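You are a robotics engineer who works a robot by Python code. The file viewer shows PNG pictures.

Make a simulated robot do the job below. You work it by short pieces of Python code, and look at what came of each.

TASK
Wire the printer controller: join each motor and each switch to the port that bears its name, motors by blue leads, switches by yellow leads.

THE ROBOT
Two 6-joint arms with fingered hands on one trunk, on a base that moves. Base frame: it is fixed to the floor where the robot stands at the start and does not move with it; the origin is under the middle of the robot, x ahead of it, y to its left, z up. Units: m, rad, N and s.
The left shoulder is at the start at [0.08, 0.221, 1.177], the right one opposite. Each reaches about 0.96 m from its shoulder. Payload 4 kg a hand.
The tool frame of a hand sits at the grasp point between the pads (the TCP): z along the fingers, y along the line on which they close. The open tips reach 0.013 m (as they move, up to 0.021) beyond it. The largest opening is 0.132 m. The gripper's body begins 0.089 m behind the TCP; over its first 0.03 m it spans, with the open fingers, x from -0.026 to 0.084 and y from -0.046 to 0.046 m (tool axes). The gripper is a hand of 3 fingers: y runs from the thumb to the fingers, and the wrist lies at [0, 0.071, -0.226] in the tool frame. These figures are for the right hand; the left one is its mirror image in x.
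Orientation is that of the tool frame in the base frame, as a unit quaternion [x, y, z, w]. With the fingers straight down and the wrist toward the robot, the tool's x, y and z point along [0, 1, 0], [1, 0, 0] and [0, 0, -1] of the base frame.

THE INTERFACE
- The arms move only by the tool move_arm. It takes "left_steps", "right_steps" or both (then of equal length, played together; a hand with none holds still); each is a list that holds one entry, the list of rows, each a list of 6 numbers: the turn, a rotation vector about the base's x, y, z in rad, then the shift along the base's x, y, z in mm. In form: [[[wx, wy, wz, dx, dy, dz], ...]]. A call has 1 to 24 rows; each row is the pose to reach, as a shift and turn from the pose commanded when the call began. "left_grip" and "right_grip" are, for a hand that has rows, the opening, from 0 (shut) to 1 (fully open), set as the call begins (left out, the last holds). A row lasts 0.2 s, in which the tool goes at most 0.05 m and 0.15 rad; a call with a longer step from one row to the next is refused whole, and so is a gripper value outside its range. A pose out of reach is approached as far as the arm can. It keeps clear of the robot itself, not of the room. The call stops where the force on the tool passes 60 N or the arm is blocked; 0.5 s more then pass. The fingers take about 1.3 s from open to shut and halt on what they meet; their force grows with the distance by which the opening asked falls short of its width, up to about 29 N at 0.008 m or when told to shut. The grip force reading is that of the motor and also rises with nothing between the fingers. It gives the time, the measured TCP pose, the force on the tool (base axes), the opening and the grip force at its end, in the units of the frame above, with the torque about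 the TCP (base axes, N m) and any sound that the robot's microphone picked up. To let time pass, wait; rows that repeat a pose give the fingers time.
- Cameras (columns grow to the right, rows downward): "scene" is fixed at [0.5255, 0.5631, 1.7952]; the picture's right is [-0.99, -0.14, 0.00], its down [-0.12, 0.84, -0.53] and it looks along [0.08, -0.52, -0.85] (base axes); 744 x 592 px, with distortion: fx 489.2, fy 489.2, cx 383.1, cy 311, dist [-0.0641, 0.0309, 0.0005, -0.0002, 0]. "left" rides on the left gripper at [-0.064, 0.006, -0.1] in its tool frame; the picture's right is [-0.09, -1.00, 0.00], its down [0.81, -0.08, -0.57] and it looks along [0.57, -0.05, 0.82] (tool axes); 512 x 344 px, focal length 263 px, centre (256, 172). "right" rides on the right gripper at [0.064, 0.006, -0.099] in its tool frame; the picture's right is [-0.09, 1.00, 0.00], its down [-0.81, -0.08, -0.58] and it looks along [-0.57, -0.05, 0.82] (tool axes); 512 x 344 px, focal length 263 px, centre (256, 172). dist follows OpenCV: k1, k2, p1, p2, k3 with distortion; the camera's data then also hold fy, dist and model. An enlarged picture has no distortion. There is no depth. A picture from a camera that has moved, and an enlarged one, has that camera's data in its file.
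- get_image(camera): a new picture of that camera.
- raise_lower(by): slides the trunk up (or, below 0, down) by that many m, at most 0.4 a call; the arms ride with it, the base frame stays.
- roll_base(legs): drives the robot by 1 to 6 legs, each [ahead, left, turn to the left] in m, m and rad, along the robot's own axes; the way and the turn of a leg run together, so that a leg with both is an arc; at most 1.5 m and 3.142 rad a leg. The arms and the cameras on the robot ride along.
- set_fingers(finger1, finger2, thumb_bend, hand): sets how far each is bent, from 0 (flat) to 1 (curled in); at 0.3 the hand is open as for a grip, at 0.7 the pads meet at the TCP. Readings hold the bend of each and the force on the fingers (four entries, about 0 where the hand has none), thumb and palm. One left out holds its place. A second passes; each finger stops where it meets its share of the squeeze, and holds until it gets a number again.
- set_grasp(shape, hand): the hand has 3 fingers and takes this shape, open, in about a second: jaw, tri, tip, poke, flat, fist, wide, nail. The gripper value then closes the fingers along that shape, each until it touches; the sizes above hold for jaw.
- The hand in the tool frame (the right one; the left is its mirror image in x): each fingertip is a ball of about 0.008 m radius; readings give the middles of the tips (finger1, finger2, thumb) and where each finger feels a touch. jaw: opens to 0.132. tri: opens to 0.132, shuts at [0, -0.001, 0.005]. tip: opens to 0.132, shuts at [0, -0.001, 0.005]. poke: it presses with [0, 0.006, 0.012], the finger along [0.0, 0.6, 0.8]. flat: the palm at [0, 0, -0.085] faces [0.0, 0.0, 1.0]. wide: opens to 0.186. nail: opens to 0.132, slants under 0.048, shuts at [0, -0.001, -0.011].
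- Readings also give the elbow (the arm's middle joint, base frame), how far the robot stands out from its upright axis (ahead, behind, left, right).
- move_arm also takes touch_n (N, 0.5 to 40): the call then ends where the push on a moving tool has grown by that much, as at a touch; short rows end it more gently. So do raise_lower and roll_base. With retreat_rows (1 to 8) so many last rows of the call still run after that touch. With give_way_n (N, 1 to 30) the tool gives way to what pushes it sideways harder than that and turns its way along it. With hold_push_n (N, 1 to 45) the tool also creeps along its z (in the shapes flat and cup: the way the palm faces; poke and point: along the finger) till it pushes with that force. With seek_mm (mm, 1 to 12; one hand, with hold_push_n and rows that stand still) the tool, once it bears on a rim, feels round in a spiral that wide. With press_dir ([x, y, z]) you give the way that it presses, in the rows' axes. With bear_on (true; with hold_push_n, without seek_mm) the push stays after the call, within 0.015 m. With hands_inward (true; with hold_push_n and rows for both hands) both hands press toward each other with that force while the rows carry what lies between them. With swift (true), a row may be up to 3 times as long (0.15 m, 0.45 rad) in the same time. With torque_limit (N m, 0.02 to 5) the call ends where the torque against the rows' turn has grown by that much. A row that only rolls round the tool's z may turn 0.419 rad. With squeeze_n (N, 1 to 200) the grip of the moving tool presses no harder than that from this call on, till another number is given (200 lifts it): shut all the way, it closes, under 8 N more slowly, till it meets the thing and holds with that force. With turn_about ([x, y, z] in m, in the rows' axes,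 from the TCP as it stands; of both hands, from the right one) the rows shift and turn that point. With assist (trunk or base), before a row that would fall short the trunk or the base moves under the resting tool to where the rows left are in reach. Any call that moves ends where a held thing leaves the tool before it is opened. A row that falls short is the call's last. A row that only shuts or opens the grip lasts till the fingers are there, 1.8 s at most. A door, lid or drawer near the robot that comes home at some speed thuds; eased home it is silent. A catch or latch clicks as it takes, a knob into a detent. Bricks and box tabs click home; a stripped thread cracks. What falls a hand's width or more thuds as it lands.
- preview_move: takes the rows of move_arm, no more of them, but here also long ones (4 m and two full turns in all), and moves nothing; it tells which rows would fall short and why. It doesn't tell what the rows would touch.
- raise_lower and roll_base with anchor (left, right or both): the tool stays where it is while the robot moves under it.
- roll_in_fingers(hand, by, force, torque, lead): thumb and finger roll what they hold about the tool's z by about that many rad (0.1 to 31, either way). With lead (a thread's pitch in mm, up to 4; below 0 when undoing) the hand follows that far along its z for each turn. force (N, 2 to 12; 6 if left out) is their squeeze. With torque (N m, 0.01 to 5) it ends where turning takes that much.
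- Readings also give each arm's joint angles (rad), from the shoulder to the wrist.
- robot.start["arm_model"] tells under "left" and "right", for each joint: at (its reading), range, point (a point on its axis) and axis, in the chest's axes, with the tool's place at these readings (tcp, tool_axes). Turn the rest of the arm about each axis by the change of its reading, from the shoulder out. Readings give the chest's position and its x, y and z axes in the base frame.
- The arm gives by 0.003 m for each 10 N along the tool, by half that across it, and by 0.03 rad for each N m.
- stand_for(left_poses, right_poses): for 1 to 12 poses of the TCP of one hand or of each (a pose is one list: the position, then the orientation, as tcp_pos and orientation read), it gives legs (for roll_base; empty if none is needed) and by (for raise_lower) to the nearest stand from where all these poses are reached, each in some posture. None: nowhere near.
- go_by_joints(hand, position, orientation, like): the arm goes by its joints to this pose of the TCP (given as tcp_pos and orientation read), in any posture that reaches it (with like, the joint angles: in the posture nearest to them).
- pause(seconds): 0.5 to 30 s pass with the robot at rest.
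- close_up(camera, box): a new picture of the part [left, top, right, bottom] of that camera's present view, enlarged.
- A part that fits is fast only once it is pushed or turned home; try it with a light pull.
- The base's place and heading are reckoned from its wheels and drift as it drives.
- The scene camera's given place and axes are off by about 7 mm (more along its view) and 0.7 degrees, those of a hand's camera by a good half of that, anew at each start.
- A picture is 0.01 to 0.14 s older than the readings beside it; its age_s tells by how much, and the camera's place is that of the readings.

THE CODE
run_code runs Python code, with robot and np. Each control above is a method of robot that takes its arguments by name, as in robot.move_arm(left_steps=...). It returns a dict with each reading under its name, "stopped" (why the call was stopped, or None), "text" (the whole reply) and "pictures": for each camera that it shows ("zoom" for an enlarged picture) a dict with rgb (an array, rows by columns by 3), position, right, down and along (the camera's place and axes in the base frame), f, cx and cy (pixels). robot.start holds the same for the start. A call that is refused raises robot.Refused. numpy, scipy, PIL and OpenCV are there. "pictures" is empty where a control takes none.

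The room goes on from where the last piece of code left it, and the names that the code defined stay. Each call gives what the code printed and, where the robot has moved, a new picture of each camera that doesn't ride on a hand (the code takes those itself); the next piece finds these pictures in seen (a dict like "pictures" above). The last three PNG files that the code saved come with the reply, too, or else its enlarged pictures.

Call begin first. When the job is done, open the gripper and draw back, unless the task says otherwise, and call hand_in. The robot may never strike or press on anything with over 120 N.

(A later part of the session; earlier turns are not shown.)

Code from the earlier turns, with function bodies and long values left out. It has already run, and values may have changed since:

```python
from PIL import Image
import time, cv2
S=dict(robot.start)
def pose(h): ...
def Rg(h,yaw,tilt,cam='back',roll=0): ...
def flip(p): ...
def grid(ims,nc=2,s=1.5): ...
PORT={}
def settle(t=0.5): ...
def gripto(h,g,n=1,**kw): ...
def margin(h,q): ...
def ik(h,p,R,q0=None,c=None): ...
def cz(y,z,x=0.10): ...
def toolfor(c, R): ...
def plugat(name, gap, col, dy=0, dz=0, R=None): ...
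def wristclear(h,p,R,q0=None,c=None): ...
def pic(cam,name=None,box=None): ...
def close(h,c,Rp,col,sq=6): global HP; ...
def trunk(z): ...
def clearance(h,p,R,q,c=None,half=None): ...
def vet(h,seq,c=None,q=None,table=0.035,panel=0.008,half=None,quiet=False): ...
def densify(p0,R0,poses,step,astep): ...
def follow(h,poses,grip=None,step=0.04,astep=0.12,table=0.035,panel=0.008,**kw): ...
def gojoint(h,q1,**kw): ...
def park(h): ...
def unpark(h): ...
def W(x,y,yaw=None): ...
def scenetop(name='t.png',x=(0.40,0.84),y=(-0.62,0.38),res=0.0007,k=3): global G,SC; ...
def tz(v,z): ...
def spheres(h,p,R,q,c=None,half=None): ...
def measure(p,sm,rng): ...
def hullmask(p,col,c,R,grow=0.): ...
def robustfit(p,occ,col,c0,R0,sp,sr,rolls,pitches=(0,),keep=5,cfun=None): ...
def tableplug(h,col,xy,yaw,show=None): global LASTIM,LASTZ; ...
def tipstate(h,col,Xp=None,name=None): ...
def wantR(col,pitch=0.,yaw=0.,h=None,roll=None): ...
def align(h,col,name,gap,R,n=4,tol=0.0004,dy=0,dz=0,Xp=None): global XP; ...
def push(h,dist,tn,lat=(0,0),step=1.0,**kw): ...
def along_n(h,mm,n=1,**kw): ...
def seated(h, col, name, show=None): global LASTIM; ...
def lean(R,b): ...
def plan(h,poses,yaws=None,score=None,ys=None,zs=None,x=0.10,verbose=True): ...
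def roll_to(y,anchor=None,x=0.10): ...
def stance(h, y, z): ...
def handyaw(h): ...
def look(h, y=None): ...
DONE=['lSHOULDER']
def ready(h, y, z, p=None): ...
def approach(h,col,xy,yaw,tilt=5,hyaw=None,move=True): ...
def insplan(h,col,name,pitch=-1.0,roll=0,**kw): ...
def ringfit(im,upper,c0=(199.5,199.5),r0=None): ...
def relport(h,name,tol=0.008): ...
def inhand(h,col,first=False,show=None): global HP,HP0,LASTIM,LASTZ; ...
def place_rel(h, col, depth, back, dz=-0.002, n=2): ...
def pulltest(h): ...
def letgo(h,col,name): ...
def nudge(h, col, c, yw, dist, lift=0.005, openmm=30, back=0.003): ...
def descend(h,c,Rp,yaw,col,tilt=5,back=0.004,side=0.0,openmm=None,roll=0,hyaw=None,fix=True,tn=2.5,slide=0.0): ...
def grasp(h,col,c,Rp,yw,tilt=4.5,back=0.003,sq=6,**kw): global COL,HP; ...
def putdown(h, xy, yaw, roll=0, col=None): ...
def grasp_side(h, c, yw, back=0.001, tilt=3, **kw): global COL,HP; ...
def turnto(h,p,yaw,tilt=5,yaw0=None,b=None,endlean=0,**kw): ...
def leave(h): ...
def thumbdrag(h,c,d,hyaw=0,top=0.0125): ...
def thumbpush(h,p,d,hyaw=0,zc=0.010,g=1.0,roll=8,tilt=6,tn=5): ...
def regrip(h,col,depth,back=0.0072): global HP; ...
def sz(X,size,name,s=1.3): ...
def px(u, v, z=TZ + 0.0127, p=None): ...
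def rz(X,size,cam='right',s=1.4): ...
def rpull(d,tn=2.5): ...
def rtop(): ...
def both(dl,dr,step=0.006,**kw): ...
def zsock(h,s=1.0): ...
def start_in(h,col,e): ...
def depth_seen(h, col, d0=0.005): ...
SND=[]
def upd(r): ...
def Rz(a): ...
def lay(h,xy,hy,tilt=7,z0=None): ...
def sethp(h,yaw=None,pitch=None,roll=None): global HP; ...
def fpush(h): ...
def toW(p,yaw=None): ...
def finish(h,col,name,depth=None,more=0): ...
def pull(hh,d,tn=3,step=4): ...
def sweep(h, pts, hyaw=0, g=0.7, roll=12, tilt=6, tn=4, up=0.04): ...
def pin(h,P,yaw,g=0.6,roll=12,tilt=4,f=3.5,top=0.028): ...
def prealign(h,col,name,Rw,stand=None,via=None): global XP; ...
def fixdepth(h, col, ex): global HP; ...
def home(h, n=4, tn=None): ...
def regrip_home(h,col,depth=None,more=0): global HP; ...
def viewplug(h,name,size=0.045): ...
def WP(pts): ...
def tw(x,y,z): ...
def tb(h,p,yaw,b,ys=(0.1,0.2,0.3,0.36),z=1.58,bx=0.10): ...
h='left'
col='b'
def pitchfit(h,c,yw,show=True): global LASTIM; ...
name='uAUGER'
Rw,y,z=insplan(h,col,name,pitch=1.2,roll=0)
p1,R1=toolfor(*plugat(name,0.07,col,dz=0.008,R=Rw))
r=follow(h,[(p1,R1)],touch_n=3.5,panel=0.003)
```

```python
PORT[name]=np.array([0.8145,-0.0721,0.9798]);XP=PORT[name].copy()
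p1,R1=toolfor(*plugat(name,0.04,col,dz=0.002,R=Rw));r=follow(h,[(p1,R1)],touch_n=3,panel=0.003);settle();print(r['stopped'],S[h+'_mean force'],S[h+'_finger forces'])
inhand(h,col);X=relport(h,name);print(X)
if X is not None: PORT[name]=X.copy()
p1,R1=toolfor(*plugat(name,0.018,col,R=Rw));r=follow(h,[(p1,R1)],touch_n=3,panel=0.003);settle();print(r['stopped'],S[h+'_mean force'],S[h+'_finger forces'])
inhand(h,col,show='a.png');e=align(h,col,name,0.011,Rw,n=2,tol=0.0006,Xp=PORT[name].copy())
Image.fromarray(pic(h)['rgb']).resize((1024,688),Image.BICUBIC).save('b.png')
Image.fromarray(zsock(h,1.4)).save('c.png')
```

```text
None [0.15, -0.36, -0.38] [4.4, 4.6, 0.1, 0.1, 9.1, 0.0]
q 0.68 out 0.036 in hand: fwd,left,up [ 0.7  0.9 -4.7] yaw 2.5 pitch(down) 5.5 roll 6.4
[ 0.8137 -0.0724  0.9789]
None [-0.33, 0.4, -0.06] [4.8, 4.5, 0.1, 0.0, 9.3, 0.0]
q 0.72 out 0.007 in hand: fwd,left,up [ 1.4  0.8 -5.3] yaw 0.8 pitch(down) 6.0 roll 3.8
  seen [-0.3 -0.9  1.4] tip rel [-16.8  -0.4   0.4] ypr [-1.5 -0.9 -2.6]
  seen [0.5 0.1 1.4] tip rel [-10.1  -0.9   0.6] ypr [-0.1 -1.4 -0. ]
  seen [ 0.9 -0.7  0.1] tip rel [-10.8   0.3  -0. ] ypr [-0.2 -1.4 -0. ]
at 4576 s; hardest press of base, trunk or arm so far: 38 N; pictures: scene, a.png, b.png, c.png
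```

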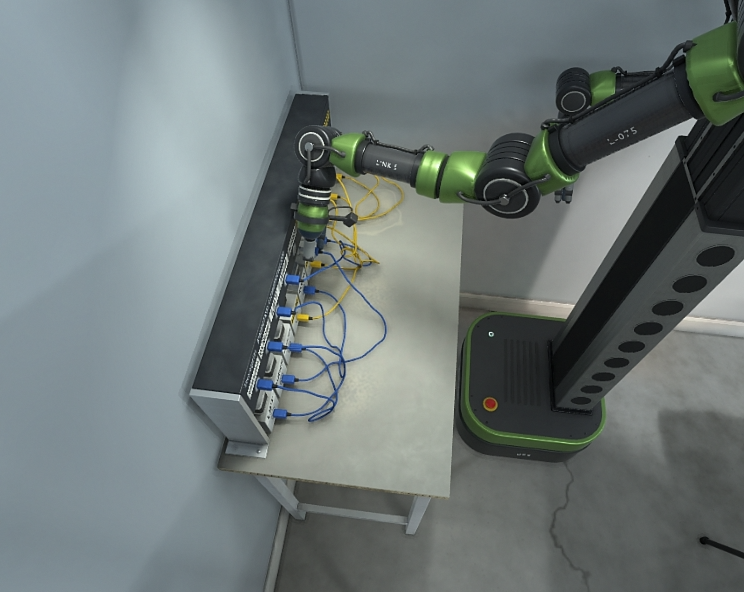

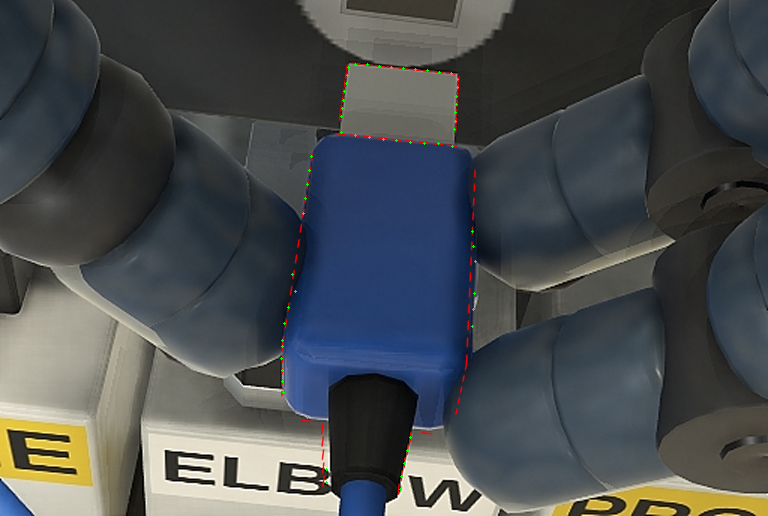

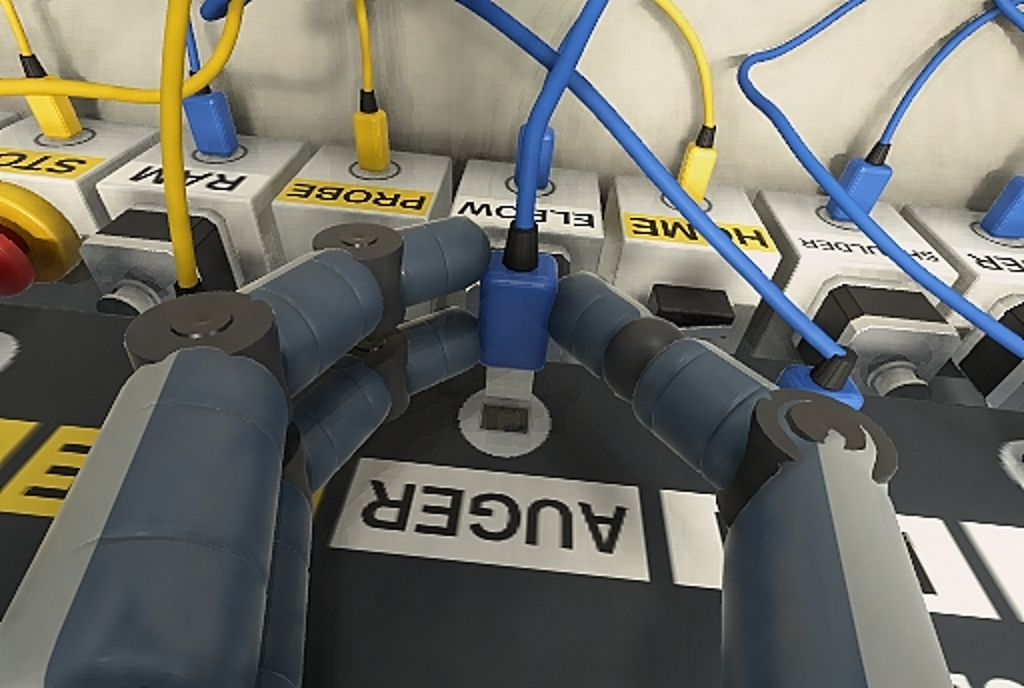

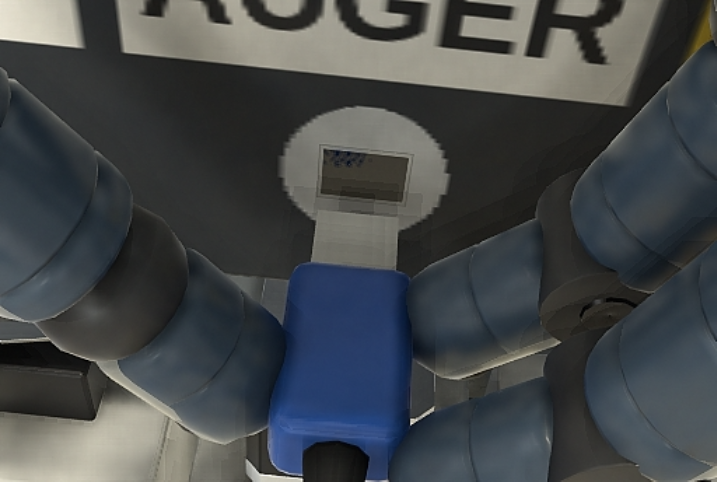

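```python
inhand(h,col);e=align(h,col,name,0.011,Rw,n=1,tol=0.0006,Xp=XP)
r,e=push(h,19,4,lat=-e[1:]*700)
Image.fromarray(zsock(h,1.4)).save('a.png')
```

```text
q 0.69 out 0.016 in hand: fwd,left,up [ 1.4  0.8 -5.4] yaw 0.7 pitch(down) 5.7 roll 3.3
  seen [ 0.9 -0.7  0.1] tip rel [-10.8   0.3  -0. ] ypr [-0.3 -1.6 -0.6]
push stop [] tip [ 5.4 -0.6 -0.2] F [1.15, 0.87, -0.73] ff [4.7, 3.9, 0.0, 0.0, 9.7, 0.0] w 0.0132 touch [[-0.0106, 0.0087, 0.0054], [0.0116, 0.0072, 0.0044], [0.0009, -0.01, 0.0035]]
at 4581 s; hardest press of base, trunk or arm so far: 38 N; pictures: scene, a.png
```

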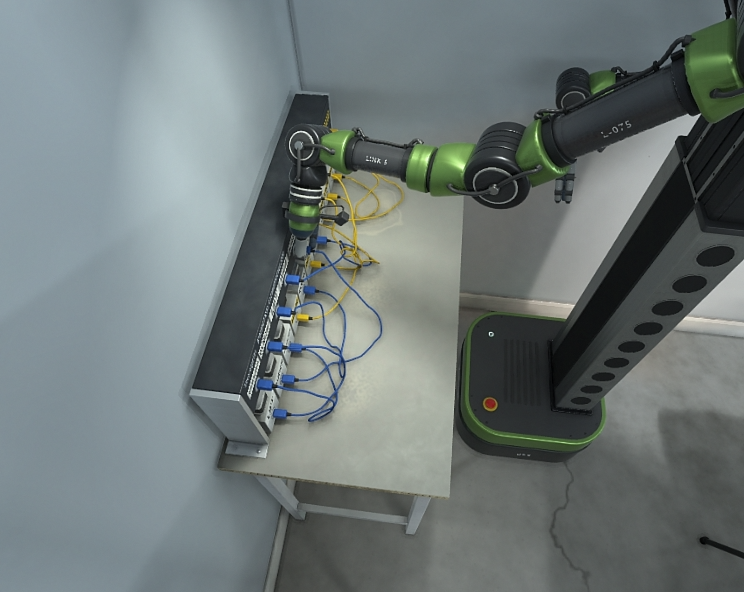

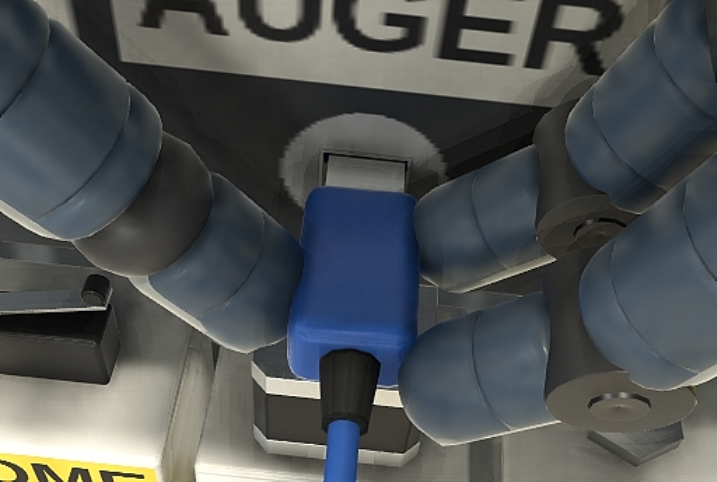

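```python
print(depth_seen(h,col))
gripto(h,0.0,squeeze_n=11);r,e=push(h,8,8,step=.6,lat=(0,0.5))
print(depth_seen(h,col))
Image.fromarray(zsock(h,1.4)).save('a.png')
```

```text
(np.int64(6), 0.004)
push stop [] tip [ 7.  -0.4  1.3] F [-2.12, 0.53, -0.59] ff [5.0, 4.8, 0.0, 0.0, 10.8, 0.0] w 0.013 touch [[-0.0112, 0.0083, 0.0046], [0.0111, 0.007, 0.0046], [-0.0002, -0.0099, 0.004]]
(np.int64(6), 0.00675)
at 4586 s; hardest press of base, trunk or arm so far: 38 N; pictures: scene, a.png
```

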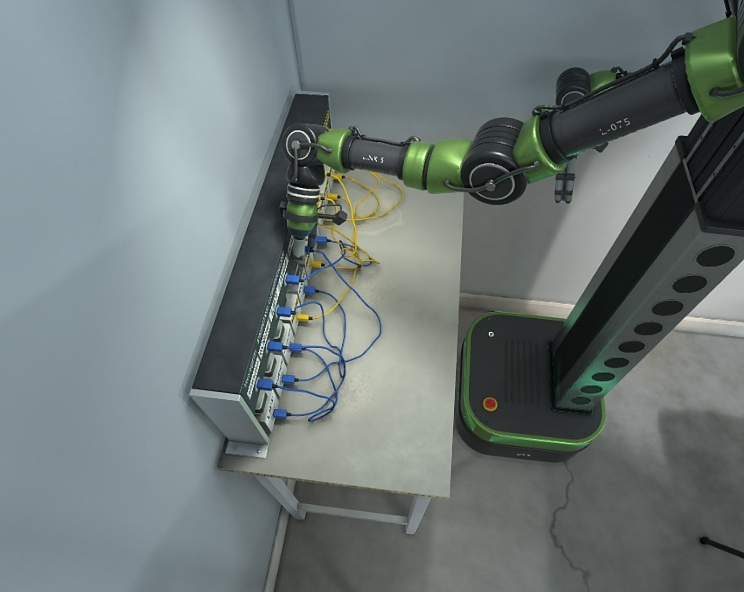

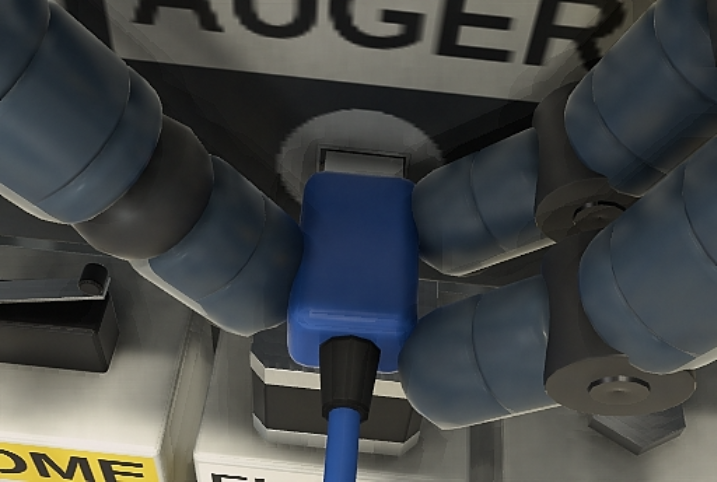

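```python
print(wristclear(h,*pose(h)))
ok=finish(h,col,name,more=2);print(ok,SND[-3:])
```

```text
{'e': np.float64(0.0001), 'm': np.float64(0.47), 'wrist': np.float64(0.0014), 'wz': np.float64(1.213), 'palm': np.float64(0.0077), 'q': array([-0.25,  0.67,  0.  ,  0.79, -0.64, -1.54, -1.23])}
depth after opening 6 0.00675
t 4595.2 w 0.0109 ff [8.5, 10.3, 0.1, 0.0, 18.6, 0.0] tips [[-0.0118, 0.0101, 0.0035], [0.0121, 0.0134, 0.0054], [-0.0005, -0.0127, 0.0027]] touch [[-0.0089, 0.0073, 0.0029], [0.0112, 0.009, 0.0056], [-0.0005, -0.0083, 0.0031]]
  SOUND (4599.4, 'heard: snap')
push full ['heard: snap'] tip [13.6  0.7 -1.5] F [-15.88, 0.9, -0.01] ff [13.0, 10.4, 0.0, 0.0, 20.0, 0.1] w 0.0109 touch [[-0.0082, 0.0067, 0.0046], [0.0105, 0.0084, 0.0049], [-0.0002, -0.0081, 0.0036]]
snap True (np.int64(6), 0.0125)
pull [-12.7, -8.4, -2.2, -1.0, 1.4]
True [(4288.9, 'heard: snap'), (4393.5, 'heard: snap'), (4599.4, 'heard: snap')]
at 4611 s; hardest press of base, trunk or arm so far: 38 N; pictures: scene, a.png
```

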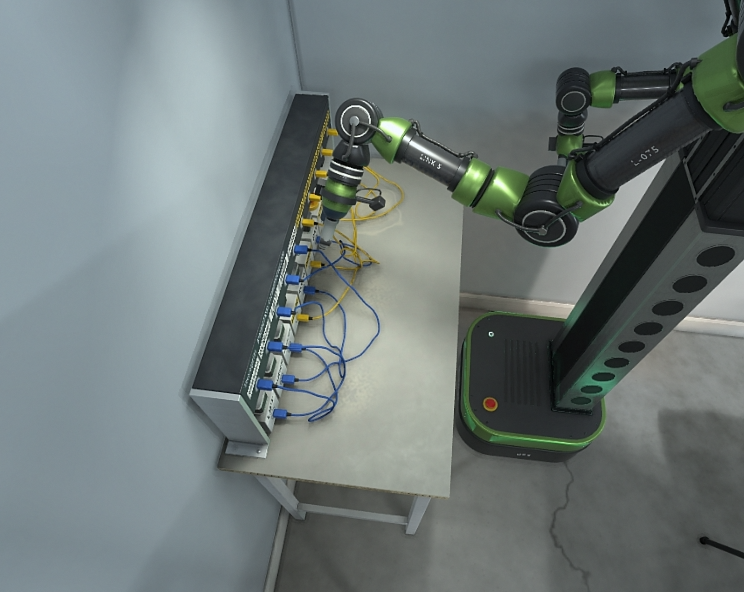

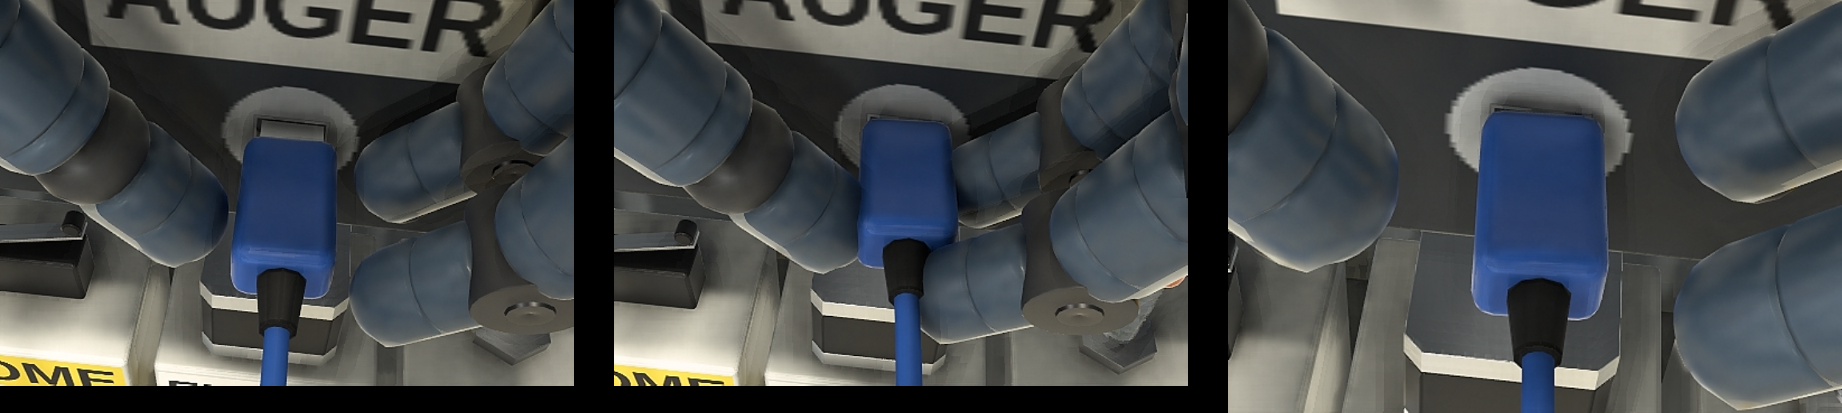

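```python
print(DONE, len(DONE)); print(SND)
print(pose(h))
z=robot.close_up(camera='scene',box=[230,100,430,440])['pictures']['zoom'];print(z['rgb'].shape)
Image.fromarray(z['rgb']).save('a.png')
```

```text
['lSHOULDER', 'lEMPTY', 'lAUGER', 'lLIFT', 'uLIFT', 'uSHOULDER', 'uELBOW', 'lELBOW', 'lHOME', 'lPROBE', 'lLIMIT', 'uEMPTY', 'lSTOP', 'uSTOP', 'lRAM', 'uLIMIT', 'uHOME', 'uRAM', 'uPROBE', 'uAUGER'] 20
[(2144.5, 'heard: snap'), (2294.7, 'heard: snap'), (2489.3, 'heard: thud'), (2736.8, 'heard: snap'), (2910.2, 'heard: snap'), (3070.2, 'heard: snap'), (3145.5, 'heard: snap'), (3334.9, 'heard: snap'), (3420.8, 'heard: snap'), (3900.9, 'heard: snap'), (4028.5, 'heard: snap'), (4201.0, 'heard: snap'), (4288.9, 'heard: snap'), (4393.5, 'heard: snap'), (4599.4, 'heard: snap')]
(array([ 0.7369, -0.0728,  1.052 ]), array([[ 0.9579, -0.0132,  0.2866],
       [ 0.0053, -0.9979, -0.0639],
       [ 0.2869,  0.0627, -0.9559]]))
(590, 744, 3)
at 4611 s; hardest press of base, trunk or arm so far: 38 N; pictures: a.png
```

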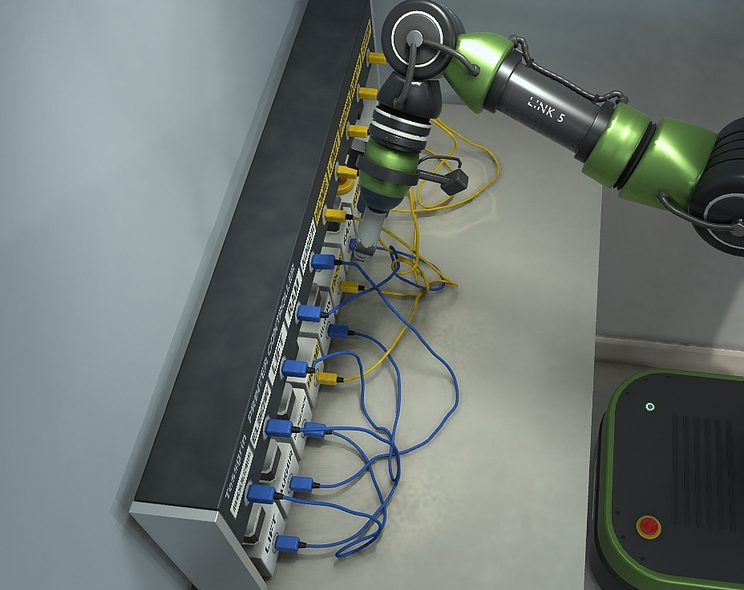

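```python
COLS_U=['SHOULDER','ELBOW','LIFT','RAM','AUGER','HOME','LIMIT','PROBE','EMPTY','STOP']
COLS_L=['LIFT','AUGER','SHOULDER','HOME','ELBOW','PROBE','RAM','STOP','LIMIT','EMPTY']
r=turnto(h,tw(0.73,-0.07,1.09),0,8,touch_n=3.5);settle()
gripto(h,0.9);settle()
Image.fromarray(flip(pic(h))['rgb']).resize((1280,860),Image.BICUBIC).save('a.png')
def lab(im,t):
    im=im.copy();cv2.putText(im,t,(5,25),cv2.FONT_HERSHEY_SIMPLEX,0.8,(255,0,0),2);return im
ims=[lab(viewplug(h,n,0.06),n) for n in ['u'+COLS_U[i] for i in(3,4,5)]+['l'+COLS_L[i] for i in(3,4,5)]]
Image.fromarray(grid(ims,3,1)).save('b.png')
```

```text
at 4615 s; hardest press of base, trunk or arm so far: 38 N; pictures: scene, a.png, b.png
```

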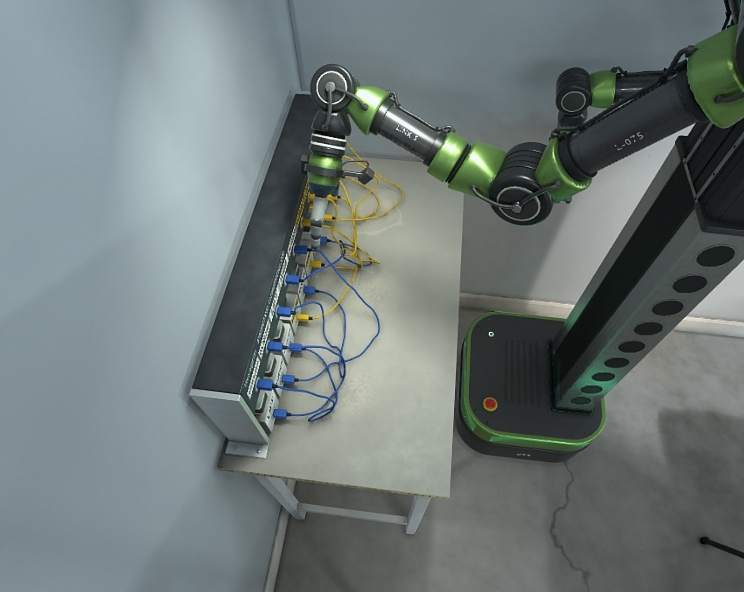

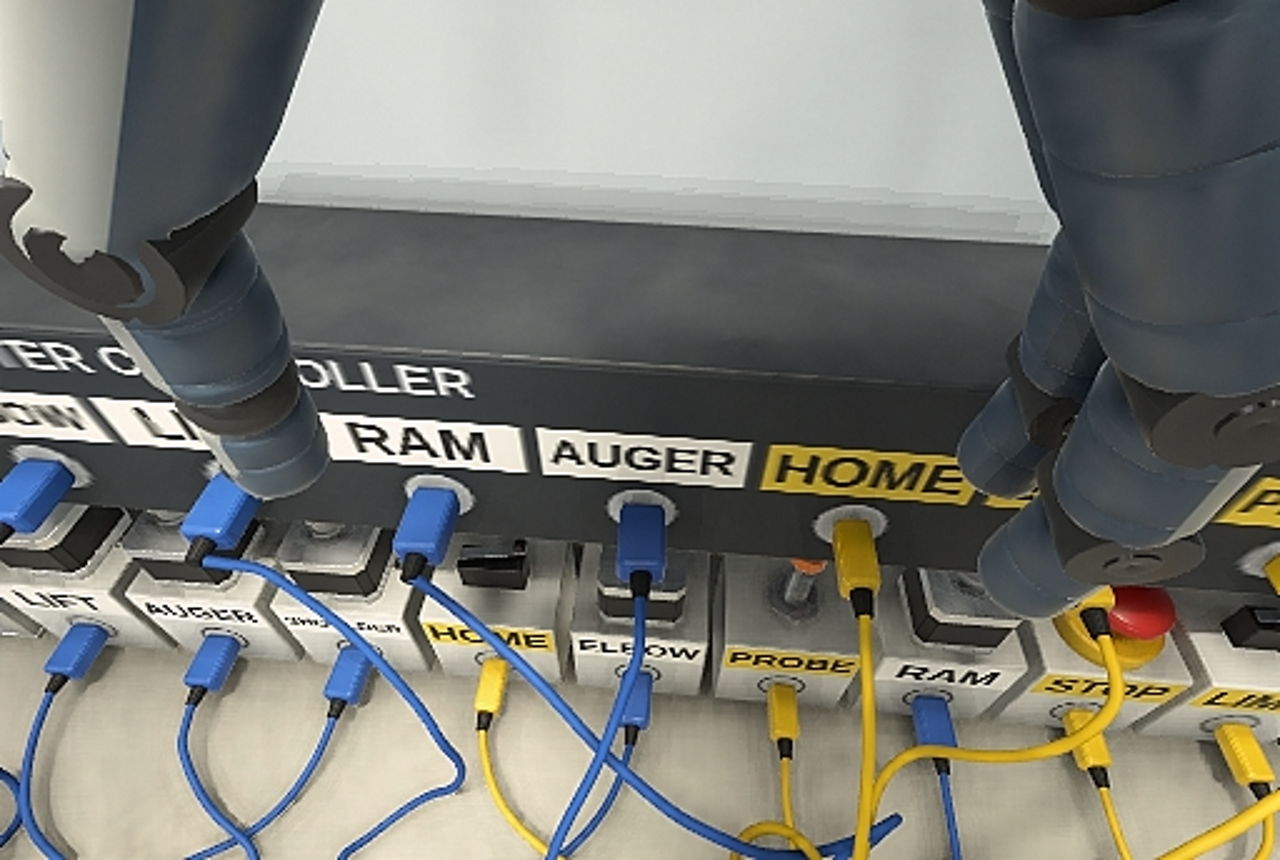

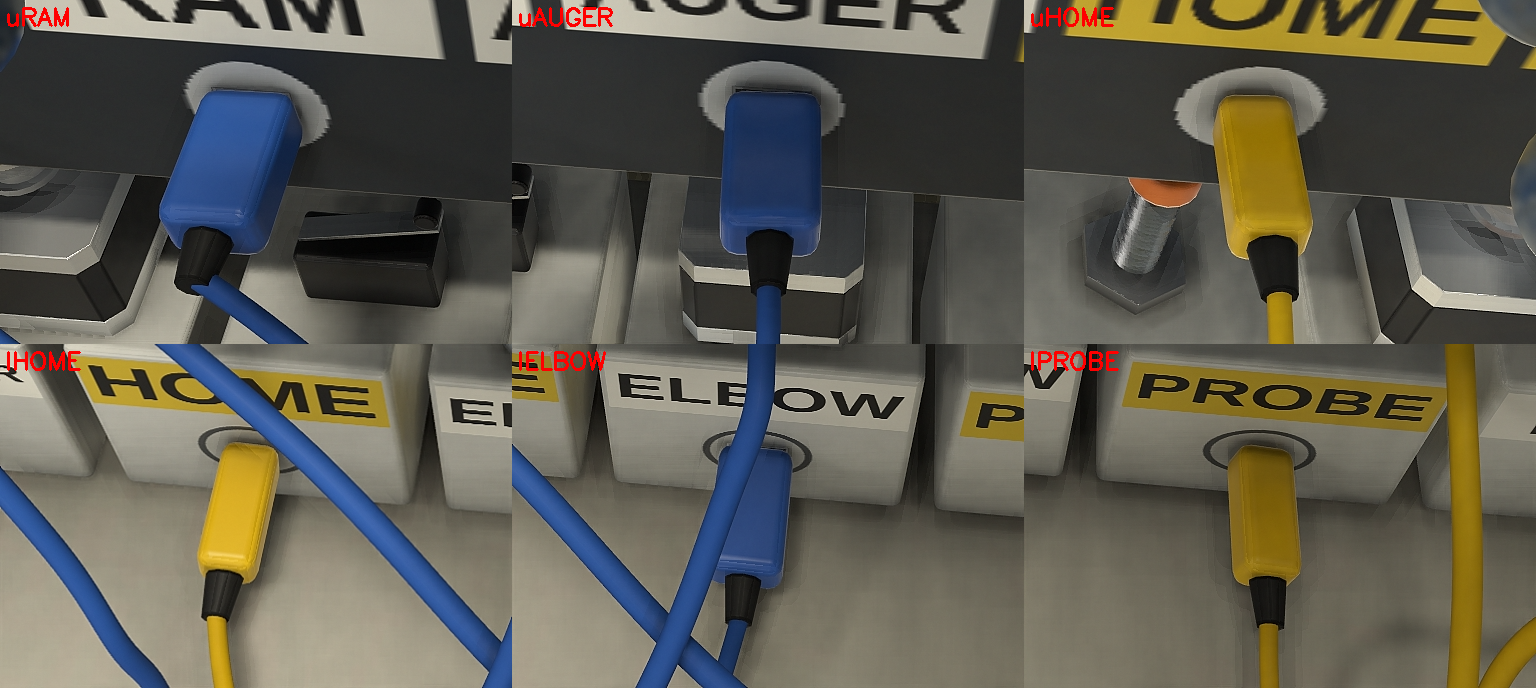

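```python
print(S['chest position'])
for yy in (-0.27,-0.3,-0.35):
    for yaw in (0,-10,-20):
        for tilt in (8,15):
            q,e=ik(h,tw(0.73,yy,1.09),Rg(h,yaw,tilt),np.array(S[h+'_joint angles']),cz(-0.2066,S['chest position'][2],0.111));print(yy,yaw,tilt,round(margin(h,q),2),round(e,4),end=' | ')
    print()
```

```text
[0.1126, -0.2061, 1.5605]
-0.27 0 8 0.09 0.0 | -0.27 0 15 0.11 0.0001 | -0.27 -10 8 0.17 0.0001 | -0.27 -10 15 0.2 0.0 | -0.27 -20 8 0.25 0.0001 | -0.27 -20 15 0.3 0.0 | 
-0.3 0 8 0.13 0.0 | -0.3 0 15 0.13 0.0 | -0.3 -10 8 0.19 0.0 | -0.3 -10 15 0.21 0.0002 | -0.3 -20 8 0.26 0.0 | -0.3 -20 15 0.3 0.0001 | 
-0.35 0 8 -0.27 0.0082 | -0.35 0 15 0.22 0.0 | -0.35 -10 8 0.14 0.0001 | -0.35 -10 15 0.26 0.0 | -0.35 -20 8 0.33 0.0001 | -0.35 -20 15 0.33 0.0 |
at 4615 s; hardest press of base, trunk or arm so far: 38 N; pictures: none, as the robot has not moved
```

```python
r=turnto(h,tw(0.73,-0.27,1.09),-10,12,touch_n=3.5);settle();print(r['stopped'])
Image.fromarray(flip(pic(h))['rgb']).resize((1280,860),Image.BICUBIC).save('a.png')
ims=[lab(viewplug(h,n,0.06),n) for n in ['u'+COLS_U[i] for i in(6,7)]+['l'+COLS_L[i] for i in(6,7)]]
r=turnto(h,tw(0.73,-0.39,1.09),-15,14,touch_n=3.5);settle();print(r['stopped'])
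Image.fromarray(flip(pic(h))['rgb']).resize((1280,860),Image.BICUBIC).save('b.png')
im2=[lab(viewplug(h,n,0.06),n) for n in ['u'+COLS_U[i] for i in(8,9)]+['l'+COLS_L[i] for i in(8,9)]]
Image.fromarray(grid(ims[:2]+im2[:2]+ims[2:]+im2[2:],4,0.9)).save('c.png')
```

```text
None
None
at 4630 s; hardest press of base, trunk or arm so far: 38 N; pictures: scene, a.png, b.png, c.png
```

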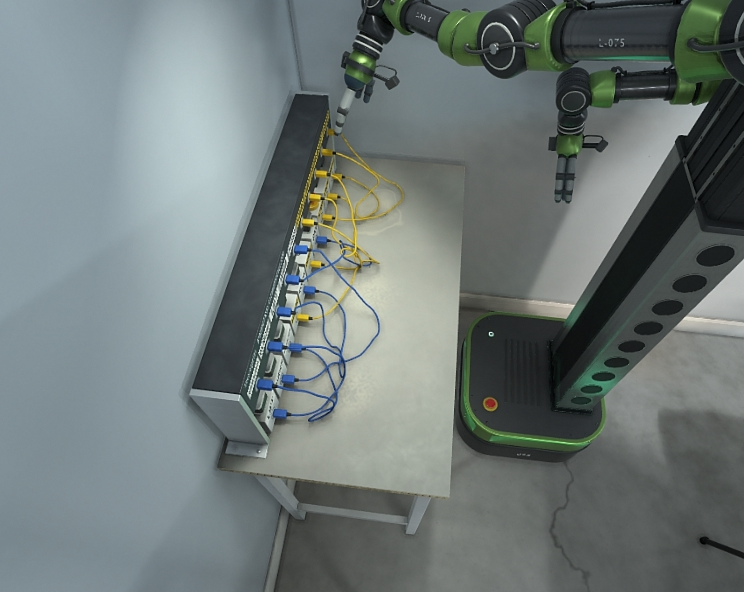

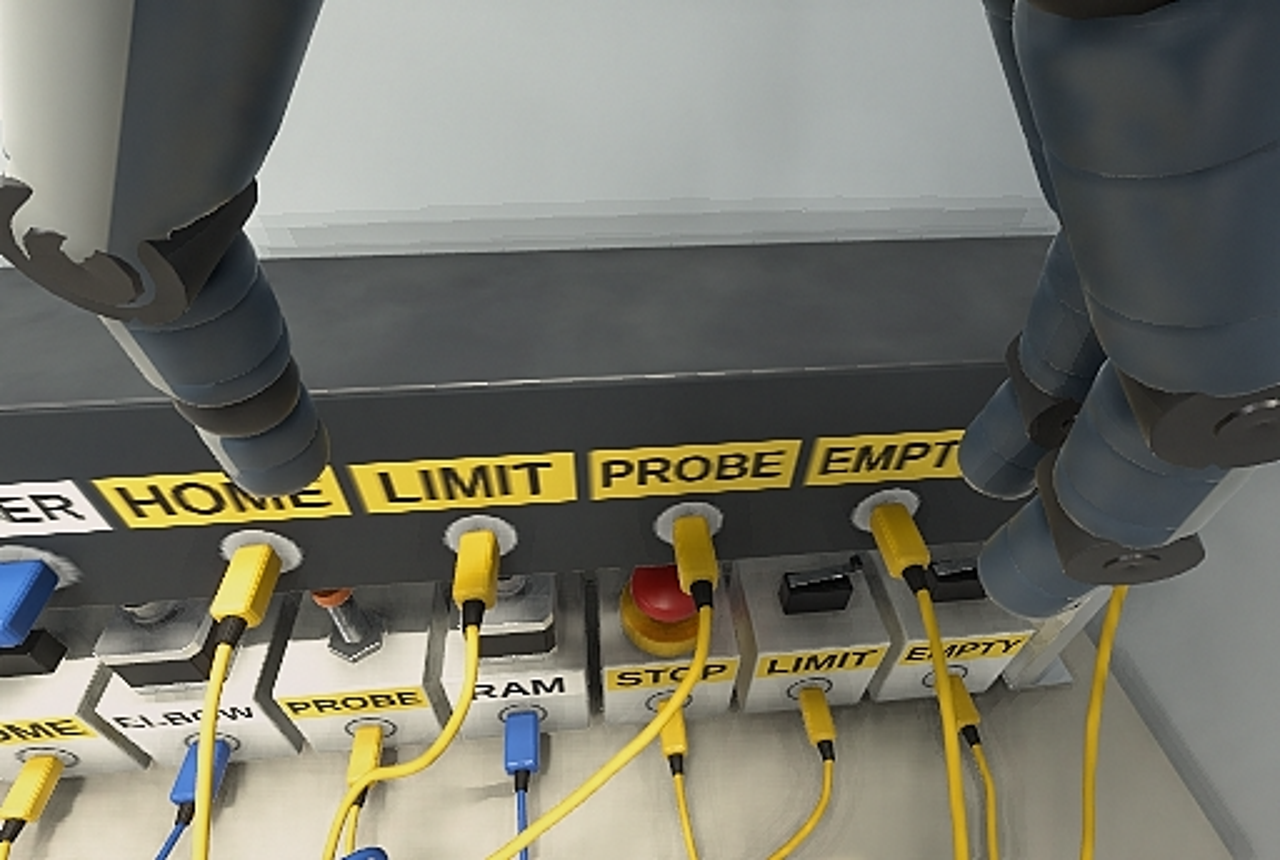

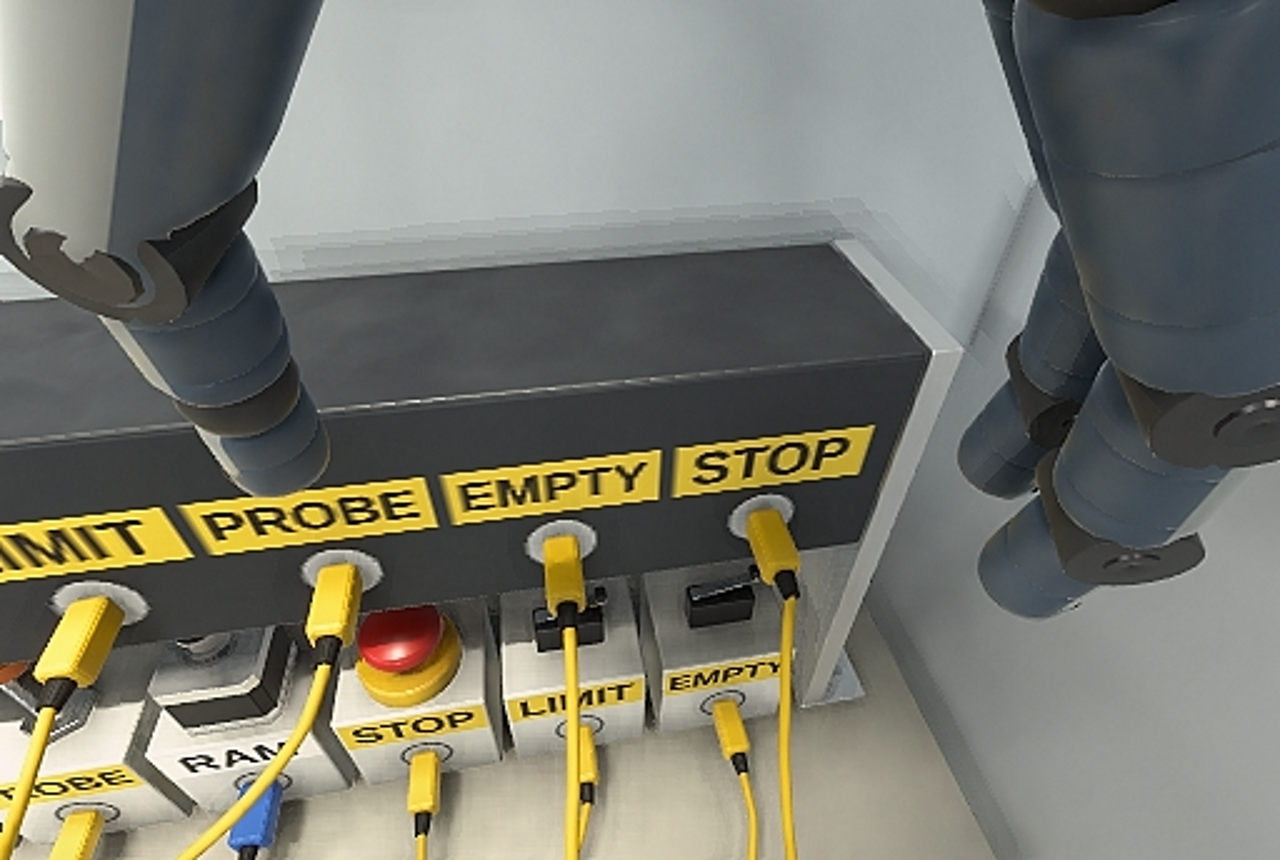

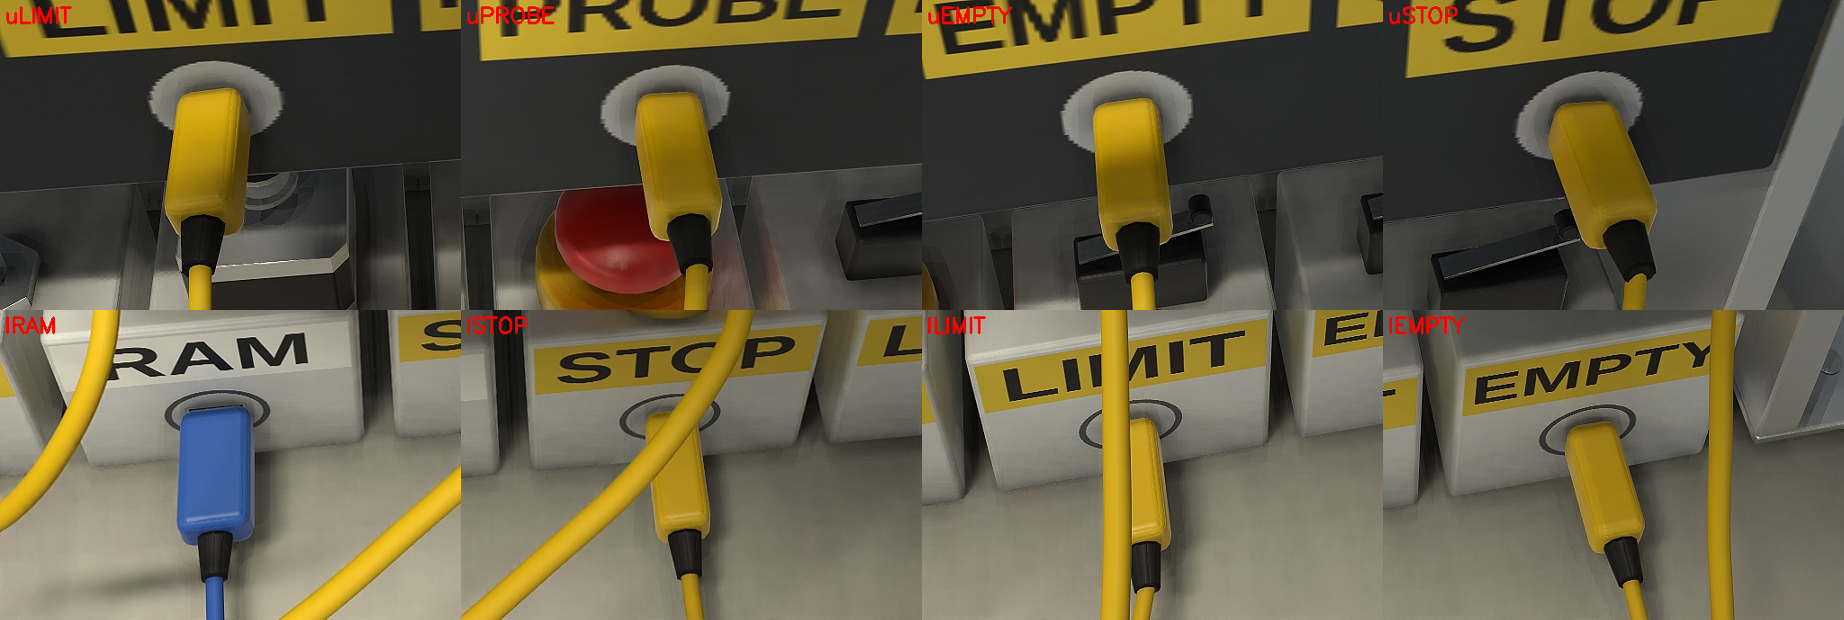

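```python
def overview(p,yaw,tilt,fn):
    r=turnto(h,p,yaw,tilt,touch_n=3.5);settle();print(r['stopped'])
    im=flip(pic(h))['rgb'];Image.fromarray(im).resize((1536,1032),Image.BICUBIC).save(fn)
overview(tw(0.62,-0.30,1.08),-15,-5,'a.png')
overview(tw(0.61,-0.13,1.04),-8,-5,'b.png')
```

```text
Traceback (most recent call last):
  File "code426", line 2, in overview
    r=turnto(h,p,yaw,tilt,touch_n=3.5);settle();print(r['stopped'])
  File "code94", line 13, in turnto
    raise err
  File "code94", line 9, in turnto
    _,mm,_=vet(h,densify(p0,R0,ps,0.04,0.12),table=kw.get('table',.035),panel=kw.get('panel',.008))
           ~~~^^^^^^^^^^^^^^^^^^^^^^^^^^^^^^^^^^^^^^^^^^^^^^^^^^^^^^^^^^^^^^^^^^^^^^^^^^^^^^^^^^^^^
  File "code61", line 23, in vet
    if e>0.003 or np.abs(q1-q).max()>0.7: raise RuntimeError('unreachable %s %s e=%.4f q=%s'%(h,p.round(3),e,q1.round(2)))
                                          ^^^^^^^^^^^^^^^^^^^^^^^^^^^^^^^^^^^^^^^^^^^^^^^^^^^^^^^^^^^^^^^^^^^^^^^^^^^^^^^^
RuntimeError: unreachable left [ 0.637 -0.312  1.08 ] e=0.0113 q=[-0.76  0.59  0.    1.19 -0.72 -2.01 -1.33]
at 4630 s; hardest press of base, trunk or arm so far: 38 N; pictures: none, as the robot has not moved
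```

```python
def bestpose(x,y,z):
    c=S['chest position'];best=None
    for yaw in (0,-10,-20,-30):
        for tilt in (-10,-5,0,5,10,15,20):
            q,e=ik(h,tw(x,y,z),Rg(h,yaw,tilt),np.array(S[h+'_joint angles']),cz(c[1],c[2],c[0]));m=margin(h,q)
            if e<1e-3 and m>0.12:
                s=abs(yaw)*0.3+tilt
                if best is None or s<best[0]:best=(s,yaw,tilt,m)
    return best
for p in ((0.62,-0.33,1.06),(0.62,-0.13,1.05),(0.62,0.1,1.05)):print(p,bestpose(*p))
```

```text
(0.62, -0.33, 1.06) (9.0, -30, 0, np.float64(0.13623920354230834))
(0.62, -0.13, 1.05) (-1.0, -30, -10, np.float64(0.12900132249032925))
(0.62, 0.1, 1.05) (-7.0, -10, -10, np.float64(0.1961058836907823))
at 4630 s; hardest press of base, trunk or arm so far: 38 N; pictures: none, as the robot has not moved
```

```python
overview(tw(0.63,-0.31,1.06),-30,3,'a.png')
overview(tw(0.62,-0.11,1.05),-25,-4,'b.png')
overview(tw(0.62,0.1,1.05),-10,-8,'c.png')
```

```text
None
None
None
at 4655 s; hardest press of base, trunk or arm so far: 38 N; pictures: scene, a.png, b.png, c.png
```

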